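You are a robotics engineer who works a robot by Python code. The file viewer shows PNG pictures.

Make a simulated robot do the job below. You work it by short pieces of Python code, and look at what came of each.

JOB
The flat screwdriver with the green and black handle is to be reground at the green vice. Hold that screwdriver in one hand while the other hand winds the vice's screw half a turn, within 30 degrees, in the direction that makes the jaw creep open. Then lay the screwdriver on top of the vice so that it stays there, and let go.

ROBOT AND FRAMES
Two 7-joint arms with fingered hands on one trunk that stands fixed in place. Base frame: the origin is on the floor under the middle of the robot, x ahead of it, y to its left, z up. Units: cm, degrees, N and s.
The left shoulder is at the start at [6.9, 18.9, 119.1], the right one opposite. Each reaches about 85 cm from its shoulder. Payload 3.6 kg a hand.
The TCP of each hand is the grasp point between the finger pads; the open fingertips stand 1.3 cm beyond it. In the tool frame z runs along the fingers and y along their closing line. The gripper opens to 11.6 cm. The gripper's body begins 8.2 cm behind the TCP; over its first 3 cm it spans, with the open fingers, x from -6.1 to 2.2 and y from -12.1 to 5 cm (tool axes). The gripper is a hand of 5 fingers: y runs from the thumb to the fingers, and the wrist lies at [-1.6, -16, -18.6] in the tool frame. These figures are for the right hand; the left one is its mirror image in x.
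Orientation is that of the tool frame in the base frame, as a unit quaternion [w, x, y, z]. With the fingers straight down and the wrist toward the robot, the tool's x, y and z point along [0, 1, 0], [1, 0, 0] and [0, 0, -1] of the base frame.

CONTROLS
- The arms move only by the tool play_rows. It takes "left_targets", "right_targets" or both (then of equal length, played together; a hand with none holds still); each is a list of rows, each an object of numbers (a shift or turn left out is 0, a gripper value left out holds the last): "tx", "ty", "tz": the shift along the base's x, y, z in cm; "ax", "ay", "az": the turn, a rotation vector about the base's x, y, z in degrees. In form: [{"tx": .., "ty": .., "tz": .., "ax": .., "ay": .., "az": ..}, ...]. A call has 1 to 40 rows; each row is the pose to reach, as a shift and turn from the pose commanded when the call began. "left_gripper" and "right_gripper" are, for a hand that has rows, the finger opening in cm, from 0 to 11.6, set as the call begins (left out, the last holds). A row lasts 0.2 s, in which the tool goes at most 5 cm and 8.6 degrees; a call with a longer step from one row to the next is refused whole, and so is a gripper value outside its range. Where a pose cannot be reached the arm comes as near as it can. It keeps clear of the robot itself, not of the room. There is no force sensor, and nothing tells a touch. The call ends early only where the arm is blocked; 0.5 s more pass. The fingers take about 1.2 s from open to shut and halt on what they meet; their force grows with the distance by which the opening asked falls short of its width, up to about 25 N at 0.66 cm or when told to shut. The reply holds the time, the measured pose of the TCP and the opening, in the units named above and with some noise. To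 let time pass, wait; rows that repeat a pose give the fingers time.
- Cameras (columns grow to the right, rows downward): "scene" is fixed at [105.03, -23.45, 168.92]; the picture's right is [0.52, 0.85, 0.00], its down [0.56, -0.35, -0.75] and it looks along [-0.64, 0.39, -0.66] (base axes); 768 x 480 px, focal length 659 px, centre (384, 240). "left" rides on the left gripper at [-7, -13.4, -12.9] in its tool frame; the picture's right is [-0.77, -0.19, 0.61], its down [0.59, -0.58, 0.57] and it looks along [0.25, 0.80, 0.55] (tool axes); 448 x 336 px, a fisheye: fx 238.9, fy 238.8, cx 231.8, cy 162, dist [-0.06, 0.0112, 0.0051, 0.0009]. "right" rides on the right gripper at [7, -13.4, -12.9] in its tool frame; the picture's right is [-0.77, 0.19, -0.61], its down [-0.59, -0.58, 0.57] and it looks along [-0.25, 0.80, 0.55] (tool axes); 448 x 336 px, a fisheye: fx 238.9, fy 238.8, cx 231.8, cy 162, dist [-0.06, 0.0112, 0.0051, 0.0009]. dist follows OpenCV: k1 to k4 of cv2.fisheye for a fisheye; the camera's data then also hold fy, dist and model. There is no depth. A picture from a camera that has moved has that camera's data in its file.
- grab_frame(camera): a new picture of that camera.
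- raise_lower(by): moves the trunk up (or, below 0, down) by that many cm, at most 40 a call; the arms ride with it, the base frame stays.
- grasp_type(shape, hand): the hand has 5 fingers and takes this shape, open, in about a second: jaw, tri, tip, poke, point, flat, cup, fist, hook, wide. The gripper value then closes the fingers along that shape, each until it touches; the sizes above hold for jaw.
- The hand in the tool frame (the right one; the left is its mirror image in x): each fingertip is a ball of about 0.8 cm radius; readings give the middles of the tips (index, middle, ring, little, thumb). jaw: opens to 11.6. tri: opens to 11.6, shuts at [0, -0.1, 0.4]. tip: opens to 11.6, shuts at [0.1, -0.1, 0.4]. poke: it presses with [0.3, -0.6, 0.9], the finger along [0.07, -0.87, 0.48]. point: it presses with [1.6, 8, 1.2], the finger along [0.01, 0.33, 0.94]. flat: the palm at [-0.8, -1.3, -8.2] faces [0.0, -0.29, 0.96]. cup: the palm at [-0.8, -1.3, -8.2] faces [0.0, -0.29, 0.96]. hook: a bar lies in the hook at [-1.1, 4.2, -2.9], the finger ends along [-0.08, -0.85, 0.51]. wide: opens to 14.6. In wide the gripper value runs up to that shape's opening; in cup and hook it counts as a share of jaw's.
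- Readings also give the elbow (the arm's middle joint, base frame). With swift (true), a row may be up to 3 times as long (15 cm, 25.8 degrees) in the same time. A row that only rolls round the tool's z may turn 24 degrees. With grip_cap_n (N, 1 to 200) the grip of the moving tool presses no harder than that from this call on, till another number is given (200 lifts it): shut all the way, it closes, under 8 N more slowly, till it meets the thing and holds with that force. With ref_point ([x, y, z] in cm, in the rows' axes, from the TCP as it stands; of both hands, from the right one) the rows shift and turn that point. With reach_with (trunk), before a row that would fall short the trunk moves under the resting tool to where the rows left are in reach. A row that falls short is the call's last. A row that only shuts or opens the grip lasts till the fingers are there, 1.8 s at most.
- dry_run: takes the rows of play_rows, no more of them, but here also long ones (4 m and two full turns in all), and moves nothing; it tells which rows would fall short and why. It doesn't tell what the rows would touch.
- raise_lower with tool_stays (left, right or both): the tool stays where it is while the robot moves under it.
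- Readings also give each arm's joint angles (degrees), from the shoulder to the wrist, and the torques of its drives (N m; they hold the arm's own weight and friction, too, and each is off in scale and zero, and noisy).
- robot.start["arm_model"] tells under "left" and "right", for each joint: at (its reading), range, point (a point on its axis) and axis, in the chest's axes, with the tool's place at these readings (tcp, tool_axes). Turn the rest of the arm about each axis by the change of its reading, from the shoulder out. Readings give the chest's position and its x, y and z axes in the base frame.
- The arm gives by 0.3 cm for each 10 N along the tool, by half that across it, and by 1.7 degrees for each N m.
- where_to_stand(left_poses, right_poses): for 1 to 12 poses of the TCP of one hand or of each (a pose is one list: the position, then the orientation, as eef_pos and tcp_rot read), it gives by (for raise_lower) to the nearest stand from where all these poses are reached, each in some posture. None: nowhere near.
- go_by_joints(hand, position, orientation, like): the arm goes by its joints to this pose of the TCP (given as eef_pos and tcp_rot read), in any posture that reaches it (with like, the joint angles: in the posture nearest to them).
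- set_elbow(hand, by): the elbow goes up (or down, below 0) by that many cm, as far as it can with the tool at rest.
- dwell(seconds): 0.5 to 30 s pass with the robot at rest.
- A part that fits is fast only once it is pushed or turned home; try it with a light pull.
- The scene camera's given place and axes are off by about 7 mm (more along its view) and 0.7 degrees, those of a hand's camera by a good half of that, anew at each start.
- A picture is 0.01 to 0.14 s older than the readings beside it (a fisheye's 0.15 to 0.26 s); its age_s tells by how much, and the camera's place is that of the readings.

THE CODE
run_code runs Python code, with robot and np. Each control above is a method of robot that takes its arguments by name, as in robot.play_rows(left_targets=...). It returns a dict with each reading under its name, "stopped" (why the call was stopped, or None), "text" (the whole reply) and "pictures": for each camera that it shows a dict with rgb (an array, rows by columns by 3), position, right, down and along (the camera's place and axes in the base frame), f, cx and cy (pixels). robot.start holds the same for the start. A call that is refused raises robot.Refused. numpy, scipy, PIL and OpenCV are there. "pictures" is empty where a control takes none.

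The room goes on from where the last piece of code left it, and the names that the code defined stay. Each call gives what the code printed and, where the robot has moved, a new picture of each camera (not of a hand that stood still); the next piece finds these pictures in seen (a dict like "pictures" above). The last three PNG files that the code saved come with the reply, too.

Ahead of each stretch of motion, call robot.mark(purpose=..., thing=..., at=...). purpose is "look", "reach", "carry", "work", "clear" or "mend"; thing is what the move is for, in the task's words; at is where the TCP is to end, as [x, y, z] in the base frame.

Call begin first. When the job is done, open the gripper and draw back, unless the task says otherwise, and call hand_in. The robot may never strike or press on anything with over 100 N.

Request:
begin()

```text
The code runs in /workdir/runs/start0.
t: 0.0
left_eef_pos: [51.98, 29.79, 125.77]
left_tcp_rot: [0.0, 0.707, 0.708, -0.001]
left_gripper_width: 11.59
left_shape: jaw
left_fingertips: [[-0.88, 6.62, 0.5], [0.99, 6.56, 0.52], [2.87, 6.58, -0.04], [4.39, 6.65, -1.99], [-0.03, -6.73, 0.42]]
left_joint angles: [68.4, 76.3, -6.2, 106.8, 72.8, -103.0, 34.9]
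left_joint torques: [12.22, 7.46, 5.34, 0.16, -0.71, 1.1, 0.12]
left_elbow: [23.46, 45.18, 122.08]
right_eef_pos: [58.91, -18.56, 120.64]
right_tcp_rot: [0.0, 0.707, 0.707, 0.0]
right_gripper_width: 11.59
right_shape: jaw
right_fingertips: [[0.83, 6.62, 0.56], [-1.02, 6.59, 0.55], [-2.75, 6.57, -0.04], [-4.46, 6.63, -2.01], [0.01, -6.72, 0.37]]
right_joint angles: [83.5, 67.5, -36.4, 105.9, -115.0, 92.1, -129.8]
right_joint torques: [15.61, 4.67, 9.83, -0.43, -1.11, -1.17, 0.02]
right_elbow: [28.54, -40.44, 123.91]
trunk travel left (down, up): [-37.5, 38.7]
chest position: [2.98, 0.08, 118.24]
chest axes: [[0.9953, 0.0004, -0.0965], [-0.0004, 1.0, -0.0001], [0.0965, 0.0001, 0.9953]]
at 0 s; pictures: scene, right, left
```

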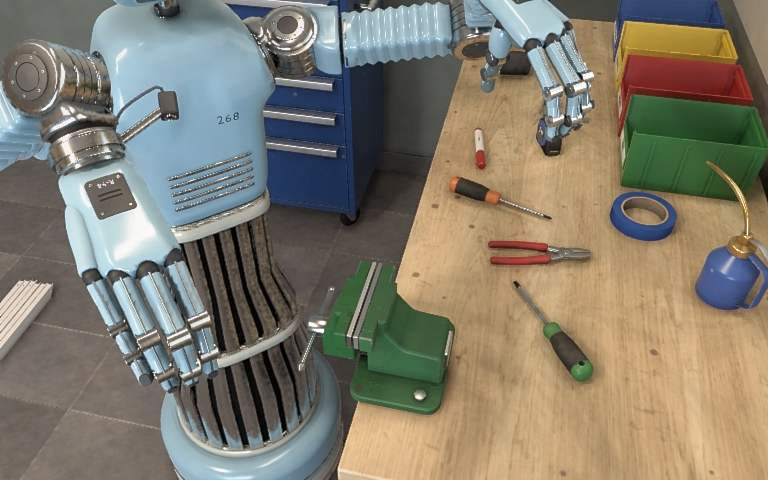

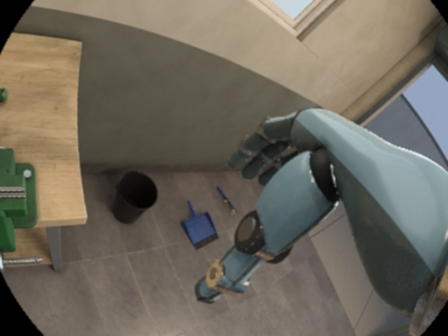

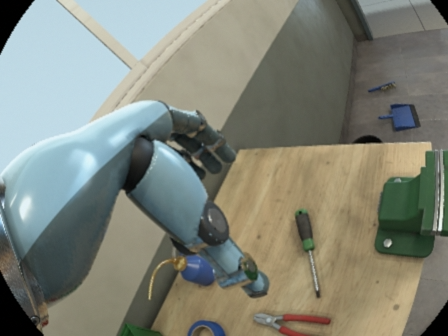

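```python
from PIL import Image
import cv2, json
S=robot.start
print(S.keys())
for k,p in S['pictures'].items():
    print(k,{a:(b if a!='rgb' else b.shape) for a,b in p.items()})
print(json.dumps(S['arm_model'],default=lambda o:np.array(o).tolist()))
def crop(p,box,s,name):
    im=Image.fromarray(p['rgb']).crop(box)
    im=im.resize((im.width*s,im.height*s),Image.BICUBIC); im.save(name)
P0=S['pictures']
crop(P0['scene'],(280,240,480,430),5,'a.png')
crop(P0['scene'],(470,230,630,400),5,'b.png')
crop(P0['left'],(224,112,448,336),4,'c.png')
```

```text
dict_keys(['stopped', 'text', 't', 'left_eef_pos', 'left_tcp_rot', 'left_gripper_width', 'left_shape', 'left_fingertips', 'left_joint angles', 'left_joint torques', 'left_elbow', 'right_eef_pos', 'right_tcp_rot', 'right_gripper_width', 'right_shape', 'right_fingertips', 'right_joint angles', 'right_joint torques', 'right_elbow', 'trunk travel left (down, up)', 'chest position', 'chest axes', 'pictures', 'arm_model'])
scene {'position': array([105.03, -23.45, 168.92]), 'right': array([0.5239, 0.8518, 0.    ]), 'down': array([ 0.5616, -0.3454, -0.7518]), 'along': array([-0.6404,  0.3939, -0.6594]), 'f': 659.4, 'cx': 384.0, 'cy': 240.0, 'age_s': 0.116, 'rgb': (480, 768, 3)}
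right {'position': array([ 45.65, -11.56, 133.43]), 'right': array([ 0.1874, -0.7697,  0.6102]), 'down': array([-0.5764, -0.5893, -0.5662]), 'along': array([ 0.7954, -0.2456, -0.5541]), 'f': 238.9, 'cx': 231.8, 'cy': 162.0, 'fy': 238.8, 'dist': array([-0.06  ,  0.0112,  0.0051,  0.0009]), 'model': 'fisheye', 'age_s': 0.215, 'rgb': (336, 448, 3)}
left {'position': array([ 38.53,  22.77, 138.47]), 'right': array([-0.1871, -0.7699, -0.61  ]), 'down': array([-0.5784,  0.5883, -0.5651]), 'along': array([ 0.794 ,  0.2471, -0.5555]), 'f': 238.9, 'cx': 231.8, 'cy': 162.0, 'fy': 238.8, 'dist': array([-0.06  ,  0.0112,  0.0051,  0.0009]), 'model': 'fisheye', 'age_s': 0.182, 'rgb': (336, 448, 3)}
{"left": {"at": [68.37, 76.29, -6.21, 106.81, 72.82, -103.03, 34.85], "range": [[-66.0, 170.0], [-23.0, 147.0], [-147.0, 147.0], [2.0, 144.0], [-164.0, 164.0], [-115.0, 115.0], [-172.0, 172.0]], "point": [[1.96, 12.45, 0.01], [3.83, 18.88, 1.22], [8.29, 27.07, 1.9], [20.04, 45.28, 5.93], [24.47, 42.33, 14.0], [30.25, 31.44, 29.22], [34.67, 31.45, 25.95]], "axis": [[0.0001, -0.9553, -0.2956], [0.3682, -0.2748, 0.8882], [-0.4774, -0.8757, -0.073], [0.7533, -0.3651, -0.5471], [-0.295, 0.5559, -0.7772], [-0.3391, -0.8213, -0.4587], [-0.8038, -0.0004, 0.5949]], "slides": [false, false, false, false, false, false, false], "tcp": [47.97, 29.83, 12.2], "tool_axes": [[-0.001, 1.0, -0.0008], [0.9954, 0.0011, 0.0957], [0.0957, -0.0007, -0.9954]]}, "right": {"at": [83.47, 67.49, -36.44, 105.87, -114.99, 92.06, -129.8], "range": [[-66.0, 170.0], [-23.0, 147.0], [-147.0, 147.0], [2.0, 144.0], [-164.0, 164.0], [-115.0, 115.0], [-172.0, 172.0]], "point": [[1.96, -12.47, 0.0], [3.96, -18.74, 1.71], [9.89, -25.82, 3.19], [25.34, -40.65, 8.4], [30.79, -35.23, 14.26], [37.66, -20.19, 24.75], [42.09, -20.19, 21.48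]], "axis": [[-0.0001, -0.9554, 0.2954], [-0.1134, -0.2935, -0.9492], [0.6345, -0.7566, 0.1582], [-0.5478, -0.2958, 0.7826], [0.3509, 0.7679, 0.5359], [-0.4569, 0.6399, -0.6178], [0.8042, 0.0004, -0.5944]], "slides": [false, false, false, false, false, false, false], "tcp": [55.4, -18.56, 7.75], "tool_axes": [[-0.0004, 1.0, 0.0001], [0.9953, 0.0004, 0.0964], [0.0964, 0.0002, -0.9953]]}}
at 0 s; pictures: a.png, b.png, c.png
```

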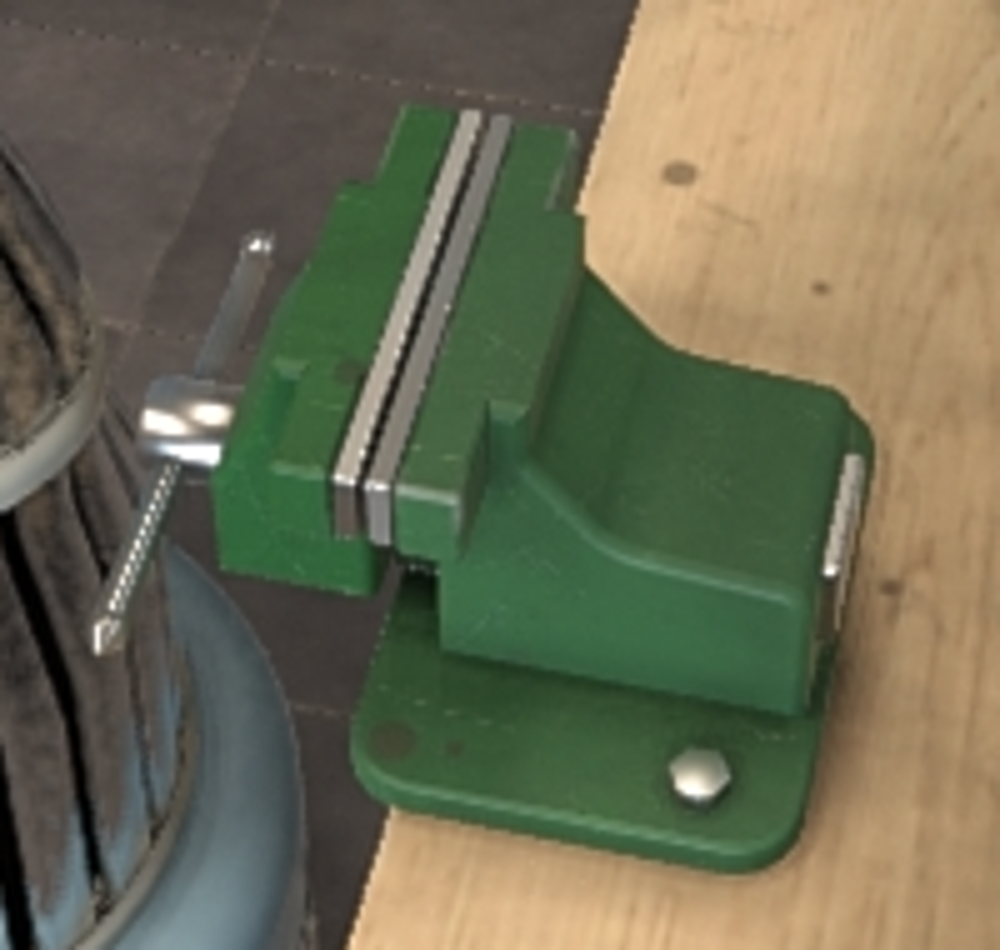

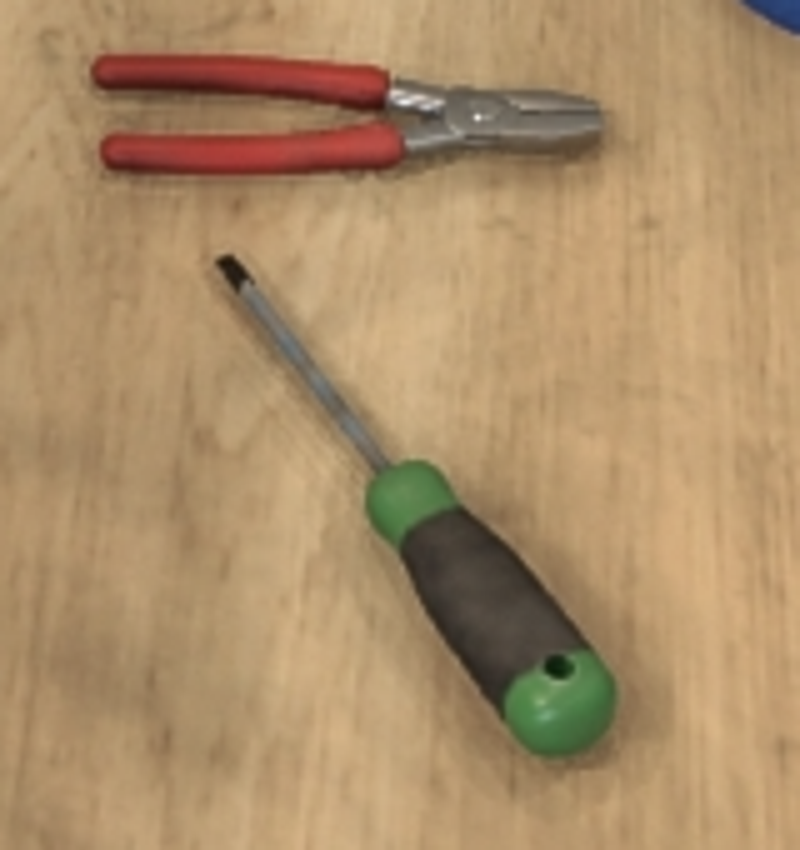

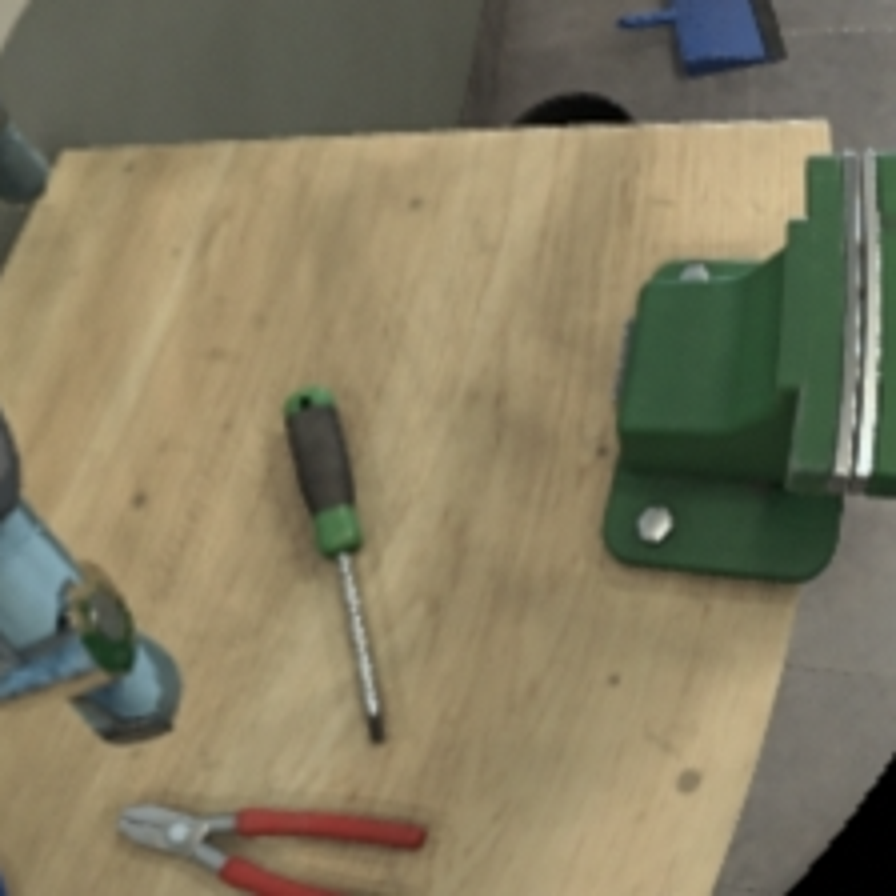

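```python
crop(P0['right'],(0,120,120,300),6,'a.png')
crop(P0['left'],(350,130,448,280),7,'b.png')
Image.fromarray(P0['scene']['rgb']).resize((1536,960),Image.BICUBIC).save('c.png')
```

```text
at 0 s; pictures: a.png, b.png, c.png
```

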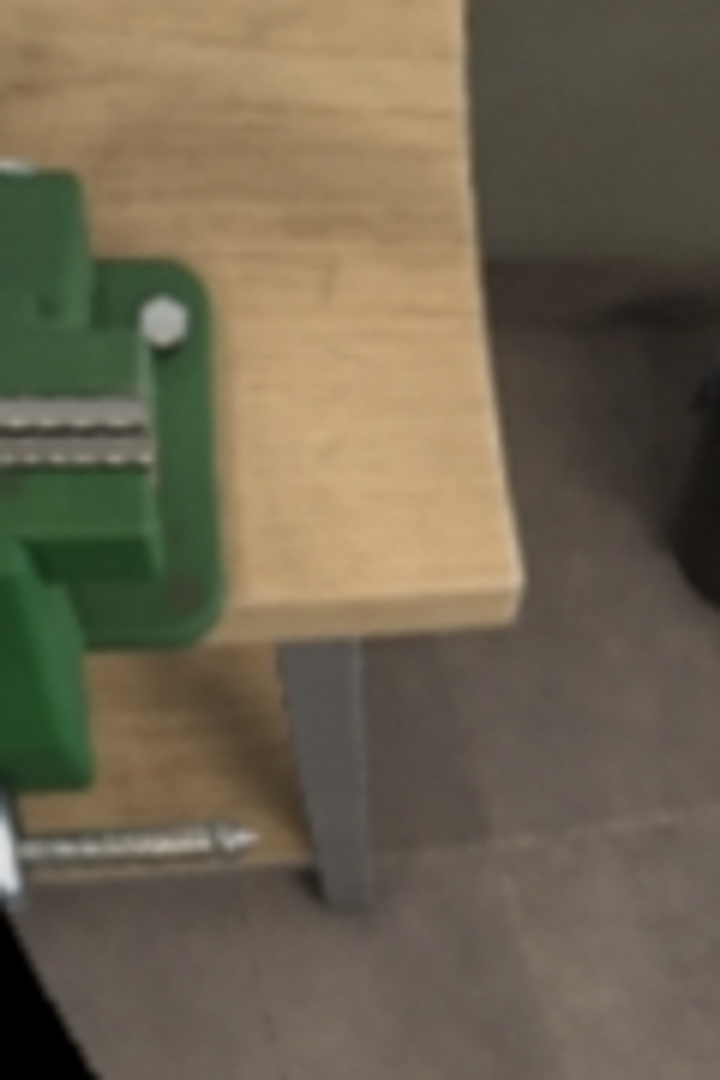

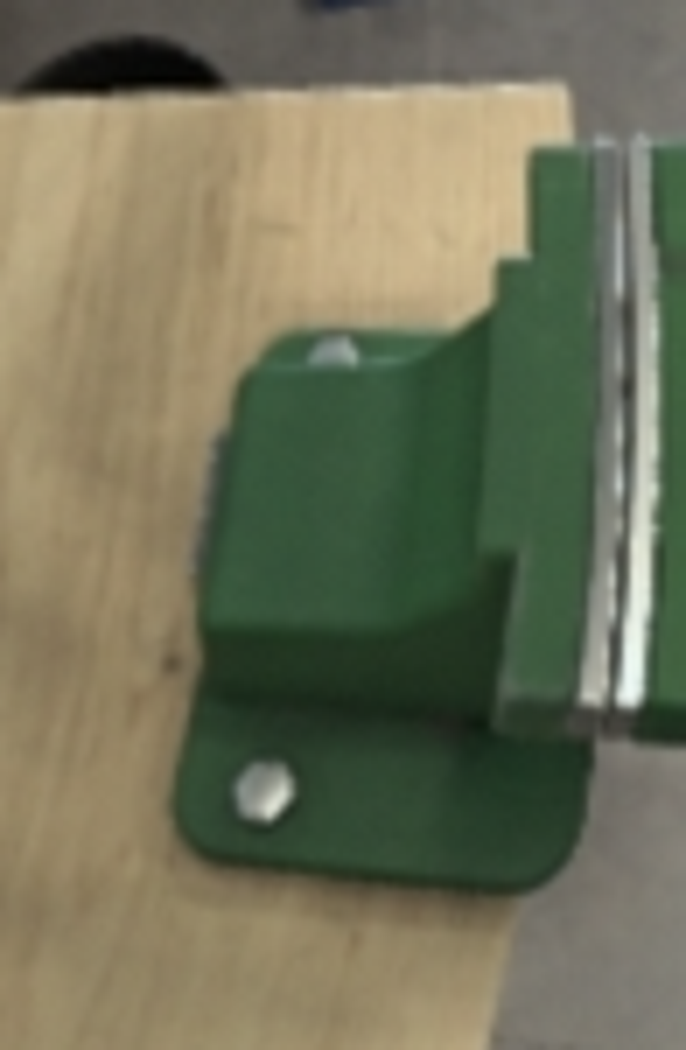

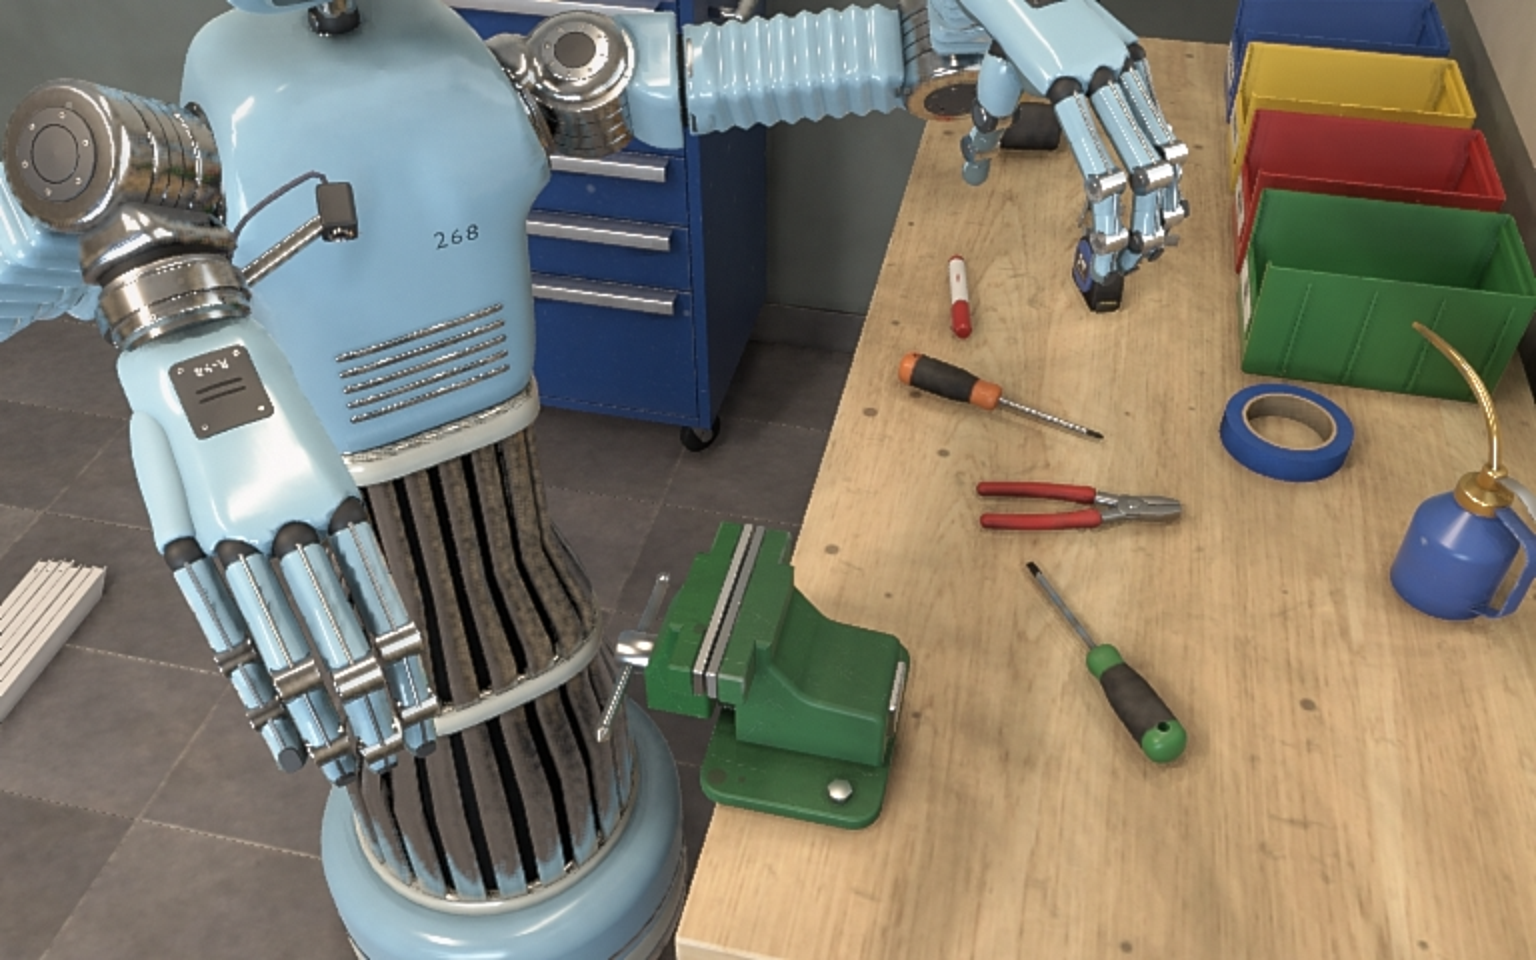

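```python
from scipy.spatial.transform import Rotation as Rot
np.set_printoptions(precision=2,suppress=True,linewidth=160)
def ray(p,uv):
    u,v=uv
    if p.get('model')=='fisheye':
        x=(u-p['cx'])/p['f']; y=(v-p['cy'])/p['fy']
        td=np.hypot(x,y); k=p['dist']; th=td
        for _ in range(30):
            f=th*(1+k[0]*th**2+k[1]*th**4+k[2]*th**6+k[3]*th**8)-td
            df=1+3*k[0]*th**2+5*k[1]*th**4+7*k[2]*th**6+9*k[3]*th**8
            th-=f/df
        d=np.array([x/td*np.sin(th),y/td*np.sin(th),np.cos(th)]) if td>1e-9 else np.array([0,0,1.])
    else:
        d=np.array([(u-p['cx'])/p['f'],(v-p['cy'])/p['f'],1.])
    w=d[0]*np.array(p['right'])+d[1]*np.array(p['down'])+d[2]*np.array(p['along'])
    return np.array(p['position'],float),w/np.linalg.norm(w)
def proj(p,X):
    X=np.atleast_2d(np.array(X,float))-p['position']
    c=np.stack([X@p['right'],X@p['down'],X@p['along']],1)
    if p.get('model')=='fisheye':
        r=np.hypot(c[:,0],c[:,1]); th=np.arctan2(r,c[:,2]); k=p['dist']
        td=th*(1+k[0]*th**2+k[1]*th**4+k[2]*th**6+k[3]*th**8)
        o=np.stack([p['cx']+p['f']*td*c[:,0]/r,p['cy']+p['fy']*td*c[:,1]/r],1)
    else:
        o=np.stack([p['cx']+p['f']*c[:,0]/c[:,2],p['cy']+p['f']*c[:,1]/c[:,2]],1)
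    return o if len(o)>1 else o[0]
def tri(*obs):
    A=np.zeros((3,3));b=np.zeros(3);rs=[]
    for p,uv in obs:
        o,d=ray(p,uv);M=np.eye(3)-np.outer(d,d);A+=M;b+=M@o;rs.append((o,M))
    X=np.linalg.solve(A,b)
    return X,np.array([np.linalg.norm(M@(X-o)) for o,M in rs])
def onz(p,uv,z):
    o,d=ray(p,uv);return o+d*(z-o[2])/d[2]
def cp(box,s,xy): # crop px -> image px (pixel-index centre convention)
    return (box[0]+xy[0]/s-0.5,box[1]+xy[1]/s-0.5)
sc,L,R=P0['scene'],P0['left'],P0['right']
sa=lambda x,y:cp((280,240),5,(x,y)); sb=lambda x,y:cp((470,230),5,(x,y)); s2=lambda x,y:cp((0,0),2,(x,y))
lc=lambda x,y:cp((224,112),4,(x,y)); lb=lambda x,y:cp((350,130),7,(x,y)); ra=lambda x,y:cp((0,120),6,(x,y))
pts={
'bench corner':[(sc,s2(678,940)),(L,lb(568,84)),(R,ra(523,577))],
'bolt near':[(sc,sa(700,772)),(L,lb(333,355)),(R,ra(164,320))],
'jaw plate fixed near end':[(sc,sa(378,484)),(L,lb(604,140)),(R,ra(150,412))],
'jaw plate move near end':[(sc,sa(346,480)),(L,lb(640,138)),(R,ra(152,450))],
'jaw plate fixed far end':[(sc,sa(502,117)),(L,lb(593,703))],
'jaw plate move far end':[(sc,sa(471,112)),(L,lb(630,705))],
'fixed top near corner':[(sc,sa(460,497)),(L,lb(531,150)),(R,ra(143,330))],
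'bar near end':[(sc,sa(104,640)),(R,ra(240,838))],
'sd tip':[(sc,sb(225,258)),(L,lc(377,740))],
'sd neck':[(sc,sb(385,470)),(L,lc(343,555))],
'sd hole':[(sc,sb(557,667)),(L,lc(305,403))],
'plier pivot':[(sc,sb(478,117)),(L,lc(178,832))],
'plier end':[(sc,sb(110,152)),(L,lc(415,835))],
'knot1':[(sc,sa(680,173)),(L,lc(688,781))],
'knot2':[(sc,sa(821,289)),(L,lc(614,680))],
'knot3':[(sc,sa(890,587)),(L,lc(602,451))],
'knot4':[(sc,s2(1307,704)),(L,lc(140,499))],
'knot5':[(sc,s2(1127,946)),(L,lc(415,203))],
}
for k,o in pts.items(): print(k,*tri(*o))
```

```text
bench corner [64.1  -5.64 91.03] [0.44 0.36 0.09]
bolt near [61.42  8.62 93.39] [0.42 0.2  0.27]
jaw plate fixed near end [ 55.47   2.25 103.39] [0.37 0.15 0.25]
jaw plate move near end [ 54.83   1.56 103.38] [0.45 0.25 0.24]
jaw plate fixed far end [ 45.47  12.27 103.65] [0.19 0.19]
jaw plate move far end [ 44.83  11.63 103.65] [0.17 0.17]
fixed top near corner [ 56.85   3.89 103.28] [0.36 0.18 0.22]
bar near end [50.51 -3.73 95.57] [0.23 0.23]
sd tip [50.56 34.93 92.32] [0.26 0.26]
sd neck [60.77 32.53 93.13] [0.25 0.25]
sd hole [69.72 30.49 94.61] [0.29 0.29]
plier pivot [50.29 46.4  92.91] [0.15 0.15]
plier end [44.78 34.81 92.6 ] [0.18 0.18]
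knot1 [40.14 22.46 91.76] [0.17 0.17]
knot2 [46.87 23.4  91.6 ] [0.22 0.22]
knot3 [57.79 18.1  91.49] [0.24 0.24]
knot4 [72.45 43.19 91.72] [0.32 0.32]
knot5 [79.79 18.38 91.52] [0.31 0.31]
at 0 s; pictures: none, as the robot has not moved
```

```python
from PIL import ImageDraw
def qR(q): return Rot.from_quat([q[1],q[2],q[3],q[0]]).as_matrix()
def Rq(M):
    q=Rot.from_matrix(M).as_quat(); return [q[3],q[0],q[1],q[2]]
def tips(r,h): return np.array(r[h+'_eef_pos'])+np.array(r[h+'_fingertips'])@qR(r[h+'_tcp_rot']).T
def overlay(p,box,s,name,pts=(),lines=(),rad=3):
    im=Image.fromarray(p['rgb']).crop(box); im=im.resize((im.width*s,im.height*s),Image.BICUBIC); d=ImageDraw.Draw(im)
    f=lambda X:((np.atleast_2d(proj(p,X))+0.5-np.array(box[:2]))*s)
    for X in pts:
        x,y=f(X)[0]; d.ellipse([x-rad,y-rad,x+rad,y+rad],outline=(255,0,0),width=2)
    for Ln in lines:
        Ln=np.array(Ln,float); Q=np.concatenate([np.linspace(Ln[i],Ln[i+1],8) for i in range(len(Ln)-1)])
        d.line([tuple(x) for x in f(Q)],fill=(255,0,255),width=1)
    im.save(name)
overlay(sc,(110,320,240,410),7,'a.png',tips(S,'right'))
overlay(sc,(470,50,610,160),7,'b.png',tips(S,'left'))
overlay(L,(150,90,290,310),4,'c.png',tips(S,'left'))
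U=np.array([1,1,0])/2**.5; V=np.array([-1,1,0])/2**.5; Z=np.array([0,0,1.])
uvz=lambda X:np.array([X@U,X@V,X[2]])
for k,o in pts.items(): print(k,uvz(tri(*o)[0]))
def onu(p,uv,u):
    o,d=ray(p,uv);return o+d*(u-o@U)/(d@U)
for nm,xy in dict(near=(104,640),far=(258,243),hub=(185,420)).items(): print(nm,uvz(onu(sc,sa(*xy),33.07)))
for nm,xy in dict(near=(240,838),hub=(20,850)).items(): print(nm,uvz(onu(R,ra(*xy),33.07)))
```

```text
bench corner [ 41.34 -49.31  91.03]
bolt near [ 49.53 -37.34  93.39]
jaw plate fixed near end [ 40.82 -37.63 103.39]
jaw plate move near end [ 39.87 -37.67 103.38]
jaw plate fixed far end [ 40.83 -23.47 103.65]
jaw plate move far end [ 39.92 -23.47 103.65]
fixed top near corner [ 42.95 -37.45 103.28]
bar near end [ 33.08 -38.36  95.57]
sd tip [ 60.46 -11.05  92.32]
sd neck [ 65.97 -19.97  93.13]
sd hole [ 70.86 -27.74  94.61]
plier pivot [68.37 -2.75 92.91]
plier end [56.28 -7.05 92.6 ]
knot1 [ 44.27 -12.5   91.76]
knot2 [ 49.69 -16.59  91.6 ]
knot3 [ 53.67 -28.07  91.49]
knot4 [ 81.77 -20.69  91.72]
knot5 [ 69.41 -43.42  91.52]
near [ 33.07 -37.81  95.06]
far [ 33.07 -22.88  96.02]
hub [ 33.07 -30.27  95.94]
near [ 33.07 -38.47  94.81]
hub [ 33.07 -31.98  95.16]
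at 0 s; pictures: a.png, b.png, c.png
```

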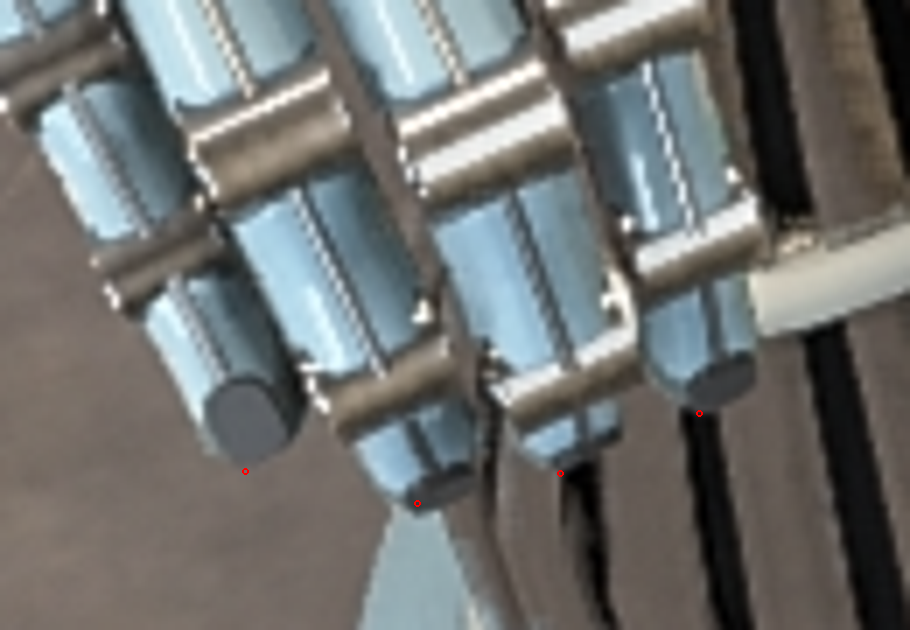

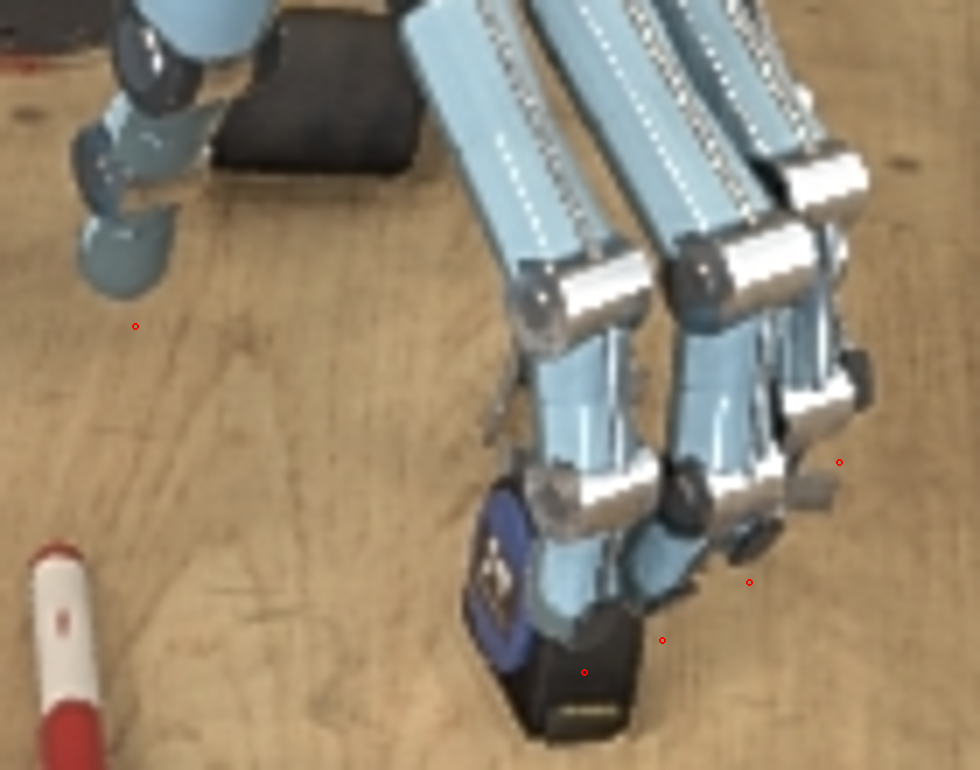

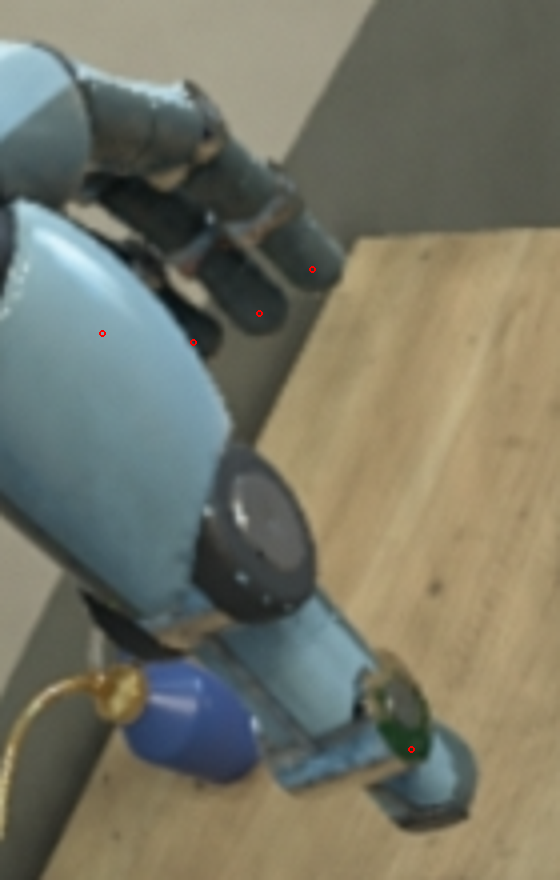

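```python
from scipy.optimize import least_squares
def corr(p,c):
    q=dict(p); M=np.stack([p['right'],p['down'],p['along']],1)
    uu,_,vv=np.linalg.svd(M); M=uu@vv
    q['position']=np.array(p['position'])+M@c[:3]
    M2=M@Rot.from_rotvec(np.radians(c[3:6])).as_matrix()
    q['right'],q['down'],q['along']=M2.T
    return q
sc['cam']='scene';L['cam']='left';R['cam']='right'
tR,tL=tips(S,'right'),tips(S,'left')
ca=lambda x,y:cp((110,320),7,(x,y)); cb=lambda x,y:cp((470,50),7,(x,y)); cc=lambda x,y:cp((150,90),4,(x,y))
known=[(sc,ca(700,362),tR[0],2),(sc,ca(565,425),tR[1],2),(sc,ca(415,460),tR[2],2),(sc,ca(250,420),tR[3],2),
 (sc,cb(125,252),tL[4],1.5),(sc,cb(572,602),tL[0],1.5),(sc,cb(660,570),tL[1],2),
 (L,cc(310,260),tL[0],1.5),(L,cc(258,305),tL[1],1.5),(L,cc(425,775),tL[4],3)]
flat=['knot1','knot2','knot3','knot4','knot5','bench corner']
CI={'scene':0,'left':1,'right':2}
def BA(pts,known,flat,same=()):
    names=list(pts); X0=np.array([tri(*pts[k])[0] for k in names])
    sig=np.array([.4,.4,.7,.45,.45,.45]+[.25,.25,.3,.25,.25,.25]*2)
    def res(x):
        C=x[:18].reshape(3,6); zb=x[18]; X=x[19:].reshape(-1,3); r=[x[:18]/sig]; cache={}
        def cam(p):
            if id(p) not in cache: cache[id(p)]=corr(p,C[CI[p['cam']]])
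            return cache[id(p)]
        for k,Xk in zip(names,X):
            for p,uv in pts[k]: r.append((proj(cam(p),Xk)-uv)/0.6)
            if k in flat: r.append([(Xk[2]-zb)/0.05])
        for a,b in same: r.append([(X[names.index(a),2]-X[names.index(b),2])/0.03])
        for p,uv,Xk,s in known: r.append((proj(cam(p),Xk)-uv)/s)
        return np.concatenate(r)
    o=least_squares(res,np.r_[np.zeros(18),91.6,X0.ravel()],loss='soft_l1')
    return o.x[:18].reshape(3,6),o.x[18],dict(zip(names,o.x[19:].reshape(-1,3))),o
same=[('jaw plate fixed near end','jaw plate fixed far end'),('jaw plate move near end','jaw plate move far end')]
C,zb,XP,o=BA(pts,known,flat,same)
print(C,zb,o.cost)
for k,X in XP.items(): print(k,X,uvz(X),[np.round(proj(corr(p,C[CI[p['cam']]]),X)-uv,1) for p,uv in pts[k]])
for p,uv,X,s in known: print(proj(corr(p,C[CI[p['cam']]]),X)-uv)
```

```text
[[-0.16  0.24  0.11 -0.52  0.2   0.4 ]
 [-0.    0.12  0.99 -0.23  0.06 -0.15]
 [ 0.05 -0.2   0.22  0.02  0.19  0.09]] 90.27554233239492 10.098000594628562
bench corner [64.83 -5.69 90.27] [ 41.82 -49.87  90.27] [array([-0.1, -0.2]), array([-0.6, -0.4]), array([0. , 0.1])]
bolt near [62.12  8.68 92.55] [ 50.06 -37.78  92.55] [array([ 0.1, -0.1]), array([0. , 0.2]), array([0.4, 0. ])]
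jaw plate fixed near end [ 56.1    2.32 102.64] [ 41.31 -38.03 102.64] [array([0. , 0.2]), array([0.2, 0.1]), array([-0.1, -0.1])]
jaw plate move near end [ 55.47   1.64 102.62] [ 40.38 -38.06 102.62] [array([-0.5,  0.1]), array([-0.4,  0.2]), array([-0.1, -0.2])]
jaw plate fixed far end [ 46.09  12.27 102.64] [ 41.27 -23.92 102.64] [array([-0. , -0.1]), array([-0.1, -0.1])]
jaw plate move far end [ 45.44  11.62 102.62] [ 40.35 -23.92 102.62] [array([ 0., -0.]), array([ 0., -0.])]
fixed top near corner [ 57.5    3.97 102.55] [ 43.47 -37.85 102.55] [array([ 0.2, -0.1]), array([ 0. , -0.1]), array([0.1, 0.2])]
bar near end [51.01 -3.8  94.76] [ 33.38 -38.76  94.76] [array([-0.1,  0. ]), array([-0.1, -0.1])]
sd tip [51.18 35.19 90.87] [ 61.07 -11.31  90.87] [array([-0.1,  0. ]), array([-0.2, -0. ])]
sd neck [61.44 32.7  91.8 ] [ 66.57 -20.32  91.8 ] [array([ 0.1, -0. ]), array([0.2, 0. ])]
sd hole [70.43 30.64 93.36] [ 71.47 -28.13  93.36] [array([ 0., -0.]), array([0.1, 0. ])]
plier pivot [50.87 46.81 91.3 ] [69.07 -2.87 91.3 ] [array([ 0.4, -0.2]), array([0.8, 0.1])]
plier end [45.32 35.09 91.07] [56.86 -7.23 91.07] [array([ 0.1, -0. ]), array([0.1, 0. ])]
knot1 [40.64 22.58 90.28] [ 44.7  -12.77  90.28] [array([-0.1,  0.2]), array([-0.1,  0.1])]
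knot2 [47.47 23.49 90.27] [ 50.18 -16.95  90.27] [array([-0.1, -0.1]), array([-0.2, -0.1])]
knot3 [58.44 18.12 90.28] [ 54.14 -28.51  90.28] [array([0.1, 0. ]), array([0.1, 0. ])]
knot4 [73.21 43.51 90.28] [ 82.53 -21.    90.28] [array([-0.,  0.]), array([-0. ,  0.1])]
knot5 [80.5  18.42 90.28] [ 69.95 -43.9   90.28] [array([0.1, 0. ]), array([0.2, 0.1])]
[0.18 0.14]
[-0.36 -0.2 ]
[ 0.67 -0.78]
[-0.32  0.39]
[-0.28  1.69]
[0.43 0.71]
[-0.97  0.67]
[0.24 0.01]
[-0.62  0.15]
[-2.6  -1.98]
at 0 s; pictures: none, as the robot has not moved
```

```python
AM=S['arm_model']
def chest(r): return np.array(r['chest position']),np.array(r['chest axes']).T
def fk(h,q,ch):
    m=AM[h]; Rm=np.eye(3); t=np.zeros(3); P=[]
    for i in range(7):
        a=np.array(m['axis'][i]); a/=np.linalg.norm(a); p=np.array(m['point'][i])
        P.append(Rm@p+t)
        Ri=Rot.from_rotvec(a*np.radians(q[i]-m['at'][i])).as_matrix()
        t=Rm@(p-Ri@p)+t; Rm=Rm@Ri
    c,Rc=ch
    return c+Rc@(Rm@np.array(m['tcp'])+t),Rc@Rm@np.array(m['tool_axes']).T,np.array([c+Rc@p for p in P])
def ik(h,pos,M,ch,q0,w=0.002):
    rg=np.array(AM[h]['range']); q0=np.clip(q0,rg[:,0]+1.1,rg[:,1]-1.1)
    def res(q):
        p,Rm,_=fk(h,q,ch); return np.r_[p-pos,np.degrees(Rot.from_matrix(Rm@M.T).as_rotvec())*0.3,(q-q0)*w]
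    o=least_squares(res,q0,bounds=(rg[:,0]+1,rg[:,1]-1)); return o.x,np.linalg.norm(o.fun[:6])
ch0=chest(S)
print(fk('left',S['left_joint angles'],ch0)[0],fk('right',S['right_joint angles'],ch0)[0])
def down(head,tiltx=0,tilty=0):
    y=np.array([np.cos(np.radians(head)),np.sin(np.radians(head)),0]); z=-Z
    return np.stack([np.cross(y,z),y,z],1)@Rot.from_euler('xy',[tiltx,tilty],degrees=True).as_matrix()
G=np.array([65.3,31.8,92.3]); PL=np.array([50.8,7,104.6])
for nm,p,M in [('g77',G,down(77)),('g-103',G,down(-103)),('p45',PL,down(45)),('p-135',PL,down(-135)),('p-45',PL,down(-45))]:
    q,e=ik('left',p,M,ch0,np.array(S['left_joint angles']))
    print(nm,q,round(e,2),fk('left',q,ch0)[2][[3,5]])
    print(robot.where_to_stand(left_poses=[list(p)+Rq(M)])['text'])
```

```text
[ 51.9   29.93 125.79] [ 58.86 -18.46 120.66]
g77 [  66.46   36.36  -44.86   64.32   16.4  -108.78   98.75] 0.0 [[ 34.5   29.92 109.08]
 [ 60.12  16.56 110.94]]
by: -20.0
g-103 [  78.42   44.73  -57.31   11.05  119.51  -94.53 -118.74] 5.64 [[ 35.38  31.83 116.23]
 [ 61.57  43.83 113.29]]
by: None
p45 [ 105.46   40.29  -83.52  112.62   68.6  -114.    133.31] 0.0 [[ 36.65  25.3  128.22]
 [ 38.33  -3.17 123.24]]
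by: 0.0
p-135 [  80.85   35.86  -41.79   52.78  117.13 -114.    -89.82] 0.01 [[ 37.04  27.42 116.45]
 [ 63.25  17.17 123.25]]
by: -10.0
p-45 [ 50.27  52.99 -20.48 121.62  68.12 -76.92  16.06] 0.0 [[ 27.25  40.05 107.89]
 [ 40.62  19.46 123.24]]
by: 0.0
at 0 s; pictures: scene
```

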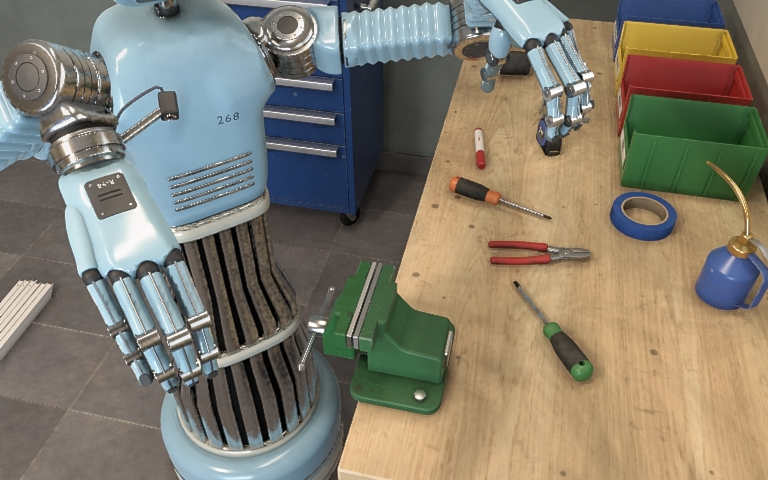

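```python
def rows_to(p0,M0,poses):
    out=[]
    for p,M in poses:
        t=np.array(p)-p0; a=np.degrees(Rot.from_matrix(M@M0.T).as_rotvec())
        out.append(dict(tx=float(t[0]),ty=float(t[1]),tz=float(t[2]),ax=float(a[0]),ay=float(a[1]),az=float(a[2])))
    return out
pL0=np.array(S['left_eef_pos']); ML0=qR(S['left_tcp_rot']); pR0=np.array(S['right_eef_pos']); MR0=qR(S['right_tcp_rot'])
for ty in (0,-10,-20,-30):
    Mg=down(77,0,ty); Mp=down(45,0,ty)
    print('tilt',ty,'tool z',Mg[:,2])
    q=np.array(S['left_joint angles'])
    for nm,p,M in [('g',G,Mg),('p',PL,Mp)]:
        q,e=ik('left',p,M,ch0,q); print(nm,q,round(e,2),fk('left',q,ch0)[2][[3,5]].ravel())
    print(robot.where_to_stand(left_poses=[list(G)+Rq(Mg),list(PL)+Rq(Mp)])['text'])
    print(robot.dry_run(left_targets=rows_to(pL0,ML0,[(G+10*Z,Mg),(G,Mg),(G+20*Z,Mg),(PL+6*Z,Mp),(PL,Mp),(PL+10*Z,Mp)]))['text'])
```

```text
tilt 0 tool z [ 0.  0. -1.]
g [  66.46   36.36  -44.86   64.32   16.4  -108.78   98.75] 0.0 [ 34.5   29.92 109.08  60.12  16.56 110.94]
p [ 105.47   40.29  -83.53  112.62   68.61 -114.    133.32] 0.0 [ 36.65  25.3  128.22  38.33  -3.17 123.23]
by: -20.0
every row is in reach
left fingertips at the last pose, as now bent (base frame): [[56.0, 11.1, 114.1], [54.6, 12.4, 114.1], [53.4, 13.7, 114.6], [52.2, 14.8, 116.6], [45.9, 2.3, 114.2]]
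tilt -10 tool z [ 0.17 -0.04 -0.98]
g [  60.01   39.17  -40.56   75.69   12.32 -107.42  105.79] 0.0 [ 32.5   32.34 106.92  56.99  17.29 110.37]
p [ 100.78   43.85  -79.55  120.23   61.61 -114.    140.43] 0.0 [ 36.4   27.8  126.44  36.06  -0.9  122.67]
by: -10.0
every row is in reach
left fingertips at the last pose, as now bent (base frame): [[56.0, 11.0, 114.3], [54.7, 12.4, 113.9], [53.4, 13.7, 114.1], [52.0, 15.0, 115.8], [46.0, 2.3, 114.2]]
tilt -20 tool z [ 0.33 -0.08 -0.94]
g [  53.54   40.59  -36.59   84.58    7.11 -104.55  112.17] 0.0 [ 30.34  34.01 104.67  54.    17.98 109.26]
p [  95.67   46.74  -76.47  127.18   53.47 -114.    146.85] 0.0 [ 36.01  30.01 124.37  33.89   1.27 121.56]
by: 0.0
every row is in reach
left fingertips at the last pose, as now bent (base frame): [[56.1, 11.0, 114.4], [54.8, 12.3, 113.8], [53.5, 13.6, 113.6], [51.9, 15.1, 115.0], [46.0, 2.2, 114.2]]
tilt -30 tool z [ 0.49 -0.11 -0.87]
g [  47.04   40.82  -32.99   91.39    0.79 -100.34  118.2 ] 0.0 [ 28.03  35.07 102.33  51.25  18.61 107.63]
p [  90.05   48.96  -74.36  133.29   43.82 -114.    152.47] 0.0 [ 35.45  31.93 121.98  31.9    3.27 119.93]
by: 0.0
every row is in reach
left fingertips at the last pose, as now bent (base frame): [[56.1, 11.0, 114.6], [54.9, 12.2, 113.7], [53.6, 13.4, 113.2], [51.9, 15.1, 114.1], [46.1, 2.2, 114.2]]
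at 0 s; pictures: scene
```

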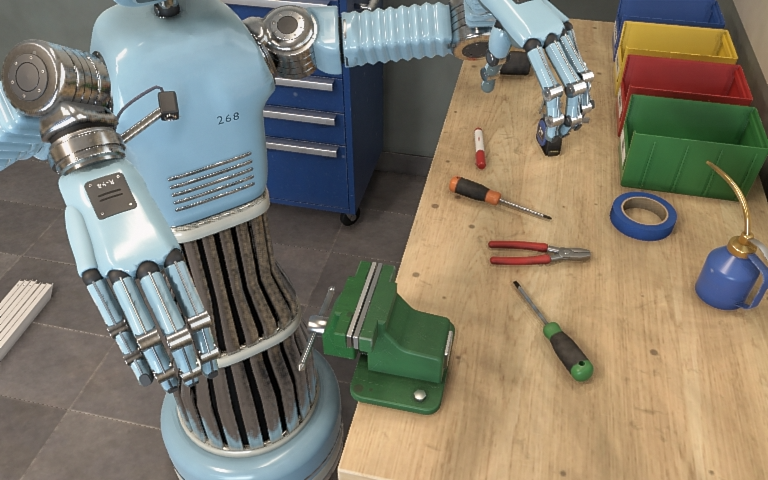

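```python
def cam(p): return corr(p,C[CI[p['cam']]])
def onv(p,uv,v):
    o,d=ray(p,uv);return o+d*(v-o@V)/(d@V)
W=lambda u,v,z:u*U+v*V+z*Z
X,e=tri((cam(sc),sa(222,568)),(cam(R),ra(90,783))); print('jaw low corner',uvz(X),e)
v0=uvz(X)[1]
for nm,xy in dict(topfront=(215,475),botrear=(372,595),bodybotfront=(441,650),bodybotrear=(806,712),bodytoprear=(800,598),flatstart=(620,562),neck=(520,420)).items(): print(nm,uvz(onv(cam(sc),sa(*xy),v0)))
for nm,xy in dict(near=(104,640),far=(258,243),hub=(185,420)).items(): print(nm,uvz(onu(cam(sc),sa(*xy),33.38)))
for nm,xy in dict(hubfront=(140,420),hubback=(228,432)).items(): print(nm,uvz(onv(cam(sc),sa(*xy),-31)))
for nm,xy in dict(mjcorner=(272,465),mjfar=(403,105),fixfar=(574,130)).items(): print(nm,uvz(onz(cam(sc),sa(*xy),102.55)))
def pointM(a,head,roll=0):
    h=np.array([np.cos(np.radians(head)),np.sin(np.radians(head)),0]); a=np.radians(a)
    d=np.cos(a)*h-np.sin(a)*Z; e=np.sin(a)*h+np.cos(a)*Z
    e=Rot.from_rotvec(d*np.radians(roll)).apply(e)
    y=.331*d+.9436*e; z=.9436*d-.331*e
    y/=np.linalg.norm(y); z/=np.linalg.norm(z)
    return np.stack([np.cross(y,z),y,z],1)
TIP=np.array([1.6,8,1.2])
HUB=W(33.4,-31,95.2)
for a,head,roll in [(15,45,0),(25,45,0),(35,45,0),(20,55,0),(20,45,-20)]:
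    M=pointM(a,head,roll); q=np.array(S['right_joint angles']); ps=[]
    path=[HUB-5*U+6.3*V+2.5*Z]+[HUB+1.5*U+6.3*(np.cos(t)*V-np.sin(t)*Z) for t in np.radians([-20,30,90,140,170])]
    print(a,head,roll)
    for X in path:
        p=X-M@TIP; ps.append((p,M)); q,e=ik('right',p,M,ch0,q)
        print('  ',q.round(0),round(e,2),fk('right',q,ch0)[2][[3,5]].ravel().round(0),(p+M@[7,-13.4,-12.9]).round(0))
    print(robot.dry_run(right_targets=rows_to(pR0,MR0,ps))['text'])
```

```text
jaw low corner [ 35.45 -34.4   93.23] [0.08 0.08]
topfront [ 35.44 -34.4   97.29]
botrear [ 39.85 -34.4   93.17]
bodybotfront [ 41.85 -34.4   91.2 ]
bodybotrear [ 52.5  -34.4   91.48]
bodytoprear [ 52.06 -34.4   96.51]
flatstart [ 47.04 -34.4   96.67]
neck [ 44.23 -34.4  101.86]
near [ 33.38 -38.73  94.73]
far [ 33.38 -23.56  95.22]
hub [ 33.38 -31.08  95.36]
hubfront [ 31.94 -31.    94.91]
hubback [ 34.65 -31.    95.07]
mjcorner [ 38.42 -37.92 102.55]
mjfar [ 38.33 -24.   102.55]
fixfar [ 43.41 -23.92 102.55]
15 45 0
   [ -13.   46.  -34.  126. -163.  -21. -171.] 0.91 [ -2. -40.  96.  19. -22.  89.] [ 17. -10.  88.]
   [  -2.   38.  -37.  120. -163.  -15. -171.] 1.03 [  3. -37.  92.  24. -17.  89.] [22. -6. 88.]
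   [  -0.   37.  -41.  108. -163.  -25. -171.] 1.28 [  5. -37.  92.  25. -18.  84.] [22. -6. 82.]
   [   3.   37.  -40.   97. -163.  -33. -170.] 0.0 [  6. -36.  92.  28. -21.  80.] [ 26. -10.  79.]
   [   7.   42.  -39.   97. -161.  -33. -165.] 0.0 [  9. -39.  94.  31. -24.  83.] [ 29. -14.  81.]
   [   8.   45.  -36.  101. -159.  -29. -163.] 0.0 [  9. -40.  95.  32. -25.  85.] [ 30. -15.  84.]
right hand would fall short: row 1, 2, 3, 4 (row 1: joint 4 at its end (1 is at the shoulder); short by 25.8 cm and 44.0 degrees; another posture of the arm reaches the last pose; with reach_with the robot looks for a place from which the rows are in reach)
right fingertips at the last pose, as now bent (base frame): [[50.4, -3.1, 93.3], [51.8, -4.4, 93.3], [52.7, -6.0, 93.6], [52.7, -8.3, 94.7], [45.7, -9.1, 82.4]]
25 45 0
   [ -17.   47.  -29.  137. -163.   -4. -171.] 0.14 [ -3. -41.  97.  18. -22.  94.] [ 16. -11.  92.]
   [  -5.   39.  -33.  131. -163.    4. -171.] 0.33 [  2. -38.  93.  23. -18.  94.] [21. -7. 92.]
   [  -3.   40.  -37.  121. -163.   -6. -171.] 0.72 [  3. -38.  93.  24. -18.  89.] [21. -7. 87.]
   [   1.   42.  -37.  110. -162.  -15. -168.] 0.0 [  5. -39.  94.  27. -21.  86.] [ 25. -11.  83.]
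   [   6.   49.  -36.  109. -159.  -16. -163.] 0.0 [  8. -41.  96.  30. -25.  88.] [ 28. -15.  86.]
   [   7.   52.  -34.  112. -157.  -14. -161.] 0.0 [  9. -43.  97.  31. -26.  91.] [ 29. -16.  89.]
right hand would fall short: row 1, 2, 3, 4 (row 1: joint 4 at its end (1 is at the shoulder); short by 24.6 cm and 38.0 degrees; another posture of the arm reaches the last pose; with reach_with the robot looks for a place from which the rows are in reach)
right fingertips at the last pose, as now bent (base frame): [[50.3, -3.2, 93.6], [51.7, -4.5, 93.6], [52.7, -6.0, 93.9], [52.8, -8.2, 95.3], [44.4, -10.4, 84.1]]
35 45 0
   [ -15.   51.  -26.  143. -157.    8. -171.] 1.1 [ -2. -43.  99.  19. -22.  98.] [ 16. -12.  97.]
   [  -3.   39.  -30.  140. -161.   25. -170.] 0.0 [  3. -38.  93.  23. -17.  99.] [20. -7. 96.]
   [  -4.   40.  -34.  131. -163.   14. -171.] 0.03 [  3. -38.  93.  23. -18.  94.] [21. -8. 91.]
   [   1.   47.  -35.  121. -159.    3. -168.] 0.0 [  6. -41.  95.  27. -21.  91.] [ 25. -12.  88.]
   [   7.   55.  -34.  118. -154.   -0. -163.] 0.0 [  9. -44.  99.  30. -25.  93.] [ 28. -15.  90.]
   [   9.   58.  -32.  121. -151.    2. -160.] 0.0 [ 10. -45. 100.  31. -26.  96.] [ 29. -16.  93.]
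right hand would fall short: row 1, 2, 3, 4 (row 1: joint 4 at its end (1 is at the shoulder); short by 23.2 cm and 33.0 degrees; another posture of the arm reaches the last pose; with reach_with the robot looks for a place from which the rows are in reach)
right fingertips at the last pose, as now bent (base frame): [[50.3, -3.2, 93.8], [51.6, -4.5, 93.8], [52.7, -6.0, 94.2], [53.0, -8.0, 95.9], [43.3, -11.5, 86.2]]
20 55 0
   [  -3.   59.  -39.  127. -154.  -21. -171.] 0.0 [  4. -45. 100.  23. -24.  92.] [ 19. -14.  90.]
   [   8.   50.  -43.  121. -154.  -14. -171.] 0.0 [  9. -42.  96.  28. -20.  91.] [ 24. -10.  90.]
   [   9.   47.  -48.  110. -157.  -23. -170.] 0.0 [  9. -41.  95.  28. -20.  86.] [ 24. -10.  84.]
   [  15.   49.  -51.   97. -158.  -34. -164.] 0.0 [ 12. -41.  97.  32. -24.  83.] [ 28. -14.  81.]
   [  20.   54.  -51.   95. -157.  -36. -157.] 0.0 [ 14. -42.  99.  35. -28.  85.] [ 32. -18.  84.]
   [  21.   57.  -49.   98. -155.  -34. -155.] 0.0 [ 15. -44. 101.  36. -29.  88.] [ 33. -19.  86.]
right hand would fall short: row 1, 2 (row 1: joint 4 at its end (1 is at the shoulder); short by 22.4 cm and 41.0 degrees; another posture of the arm reaches the last pose; with reach_with the robot looks for a place from which the rows are in reach)
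right fingertips at the last pose, as now bent (base frame): [[50.6, -3.2, 93.4], [52.2, -4.3, 93.4], [53.5, -5.6, 93.8], [53.9, -7.8, 95.0], [46.5, -10.7, 83.2]]
20 45 -20
   [  -2.   62.  -34.  130. -163.  -16. -171.] 1.77 [  5. -46. 102.  24. -26.  95.] [ 20. -15.  89.]
   [  10.   54.  -41.  124. -163.  -10. -171.] 1.61 [ 10. -43.  98.  29. -21.  94.] [ 25. -11.  89.]
   [  13.   53.  -47.  113. -163.  -19. -171.] 2.41 [ 11. -42.  98.  30. -22.  89.] [ 25. -11.  84.]
   [  15.   52.  -48.  100. -163.  -30. -171.] 1.4 [ 13. -42.  98.  33. -25.  86.] [ 29. -15.  80.]
   [  17.   54.  -45.   99. -162.  -31. -171.] 0.0 [ 13. -43.  99.  35. -28.  87.] [ 33. -18.  83.]
   [  18.   58.  -44.  102. -161.  -29. -168.] 0.0 [ 14. -44. 101.  36. -29.  90.] [ 34. -19.  86.]
right hand would fall short: row 1, 2, 3, 4 (row 1: joint 4 at its end (1 is at the shoulder); short by 22.9 cm and 46.0 degrees; another posture of the arm reaches the last pose; with reach_with the robot looks for a place from which the rows are in reach)
right fingertips at the last pose, as now bent (base frame): [[50.7, -3.3, 93.7], [52.1, -4.4, 94.3], [53.1, -5.7, 95.2], [53.1, -7.5, 97.0], [48.5, -12.7, 84.5]]
at 0 s; pictures: scene
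```

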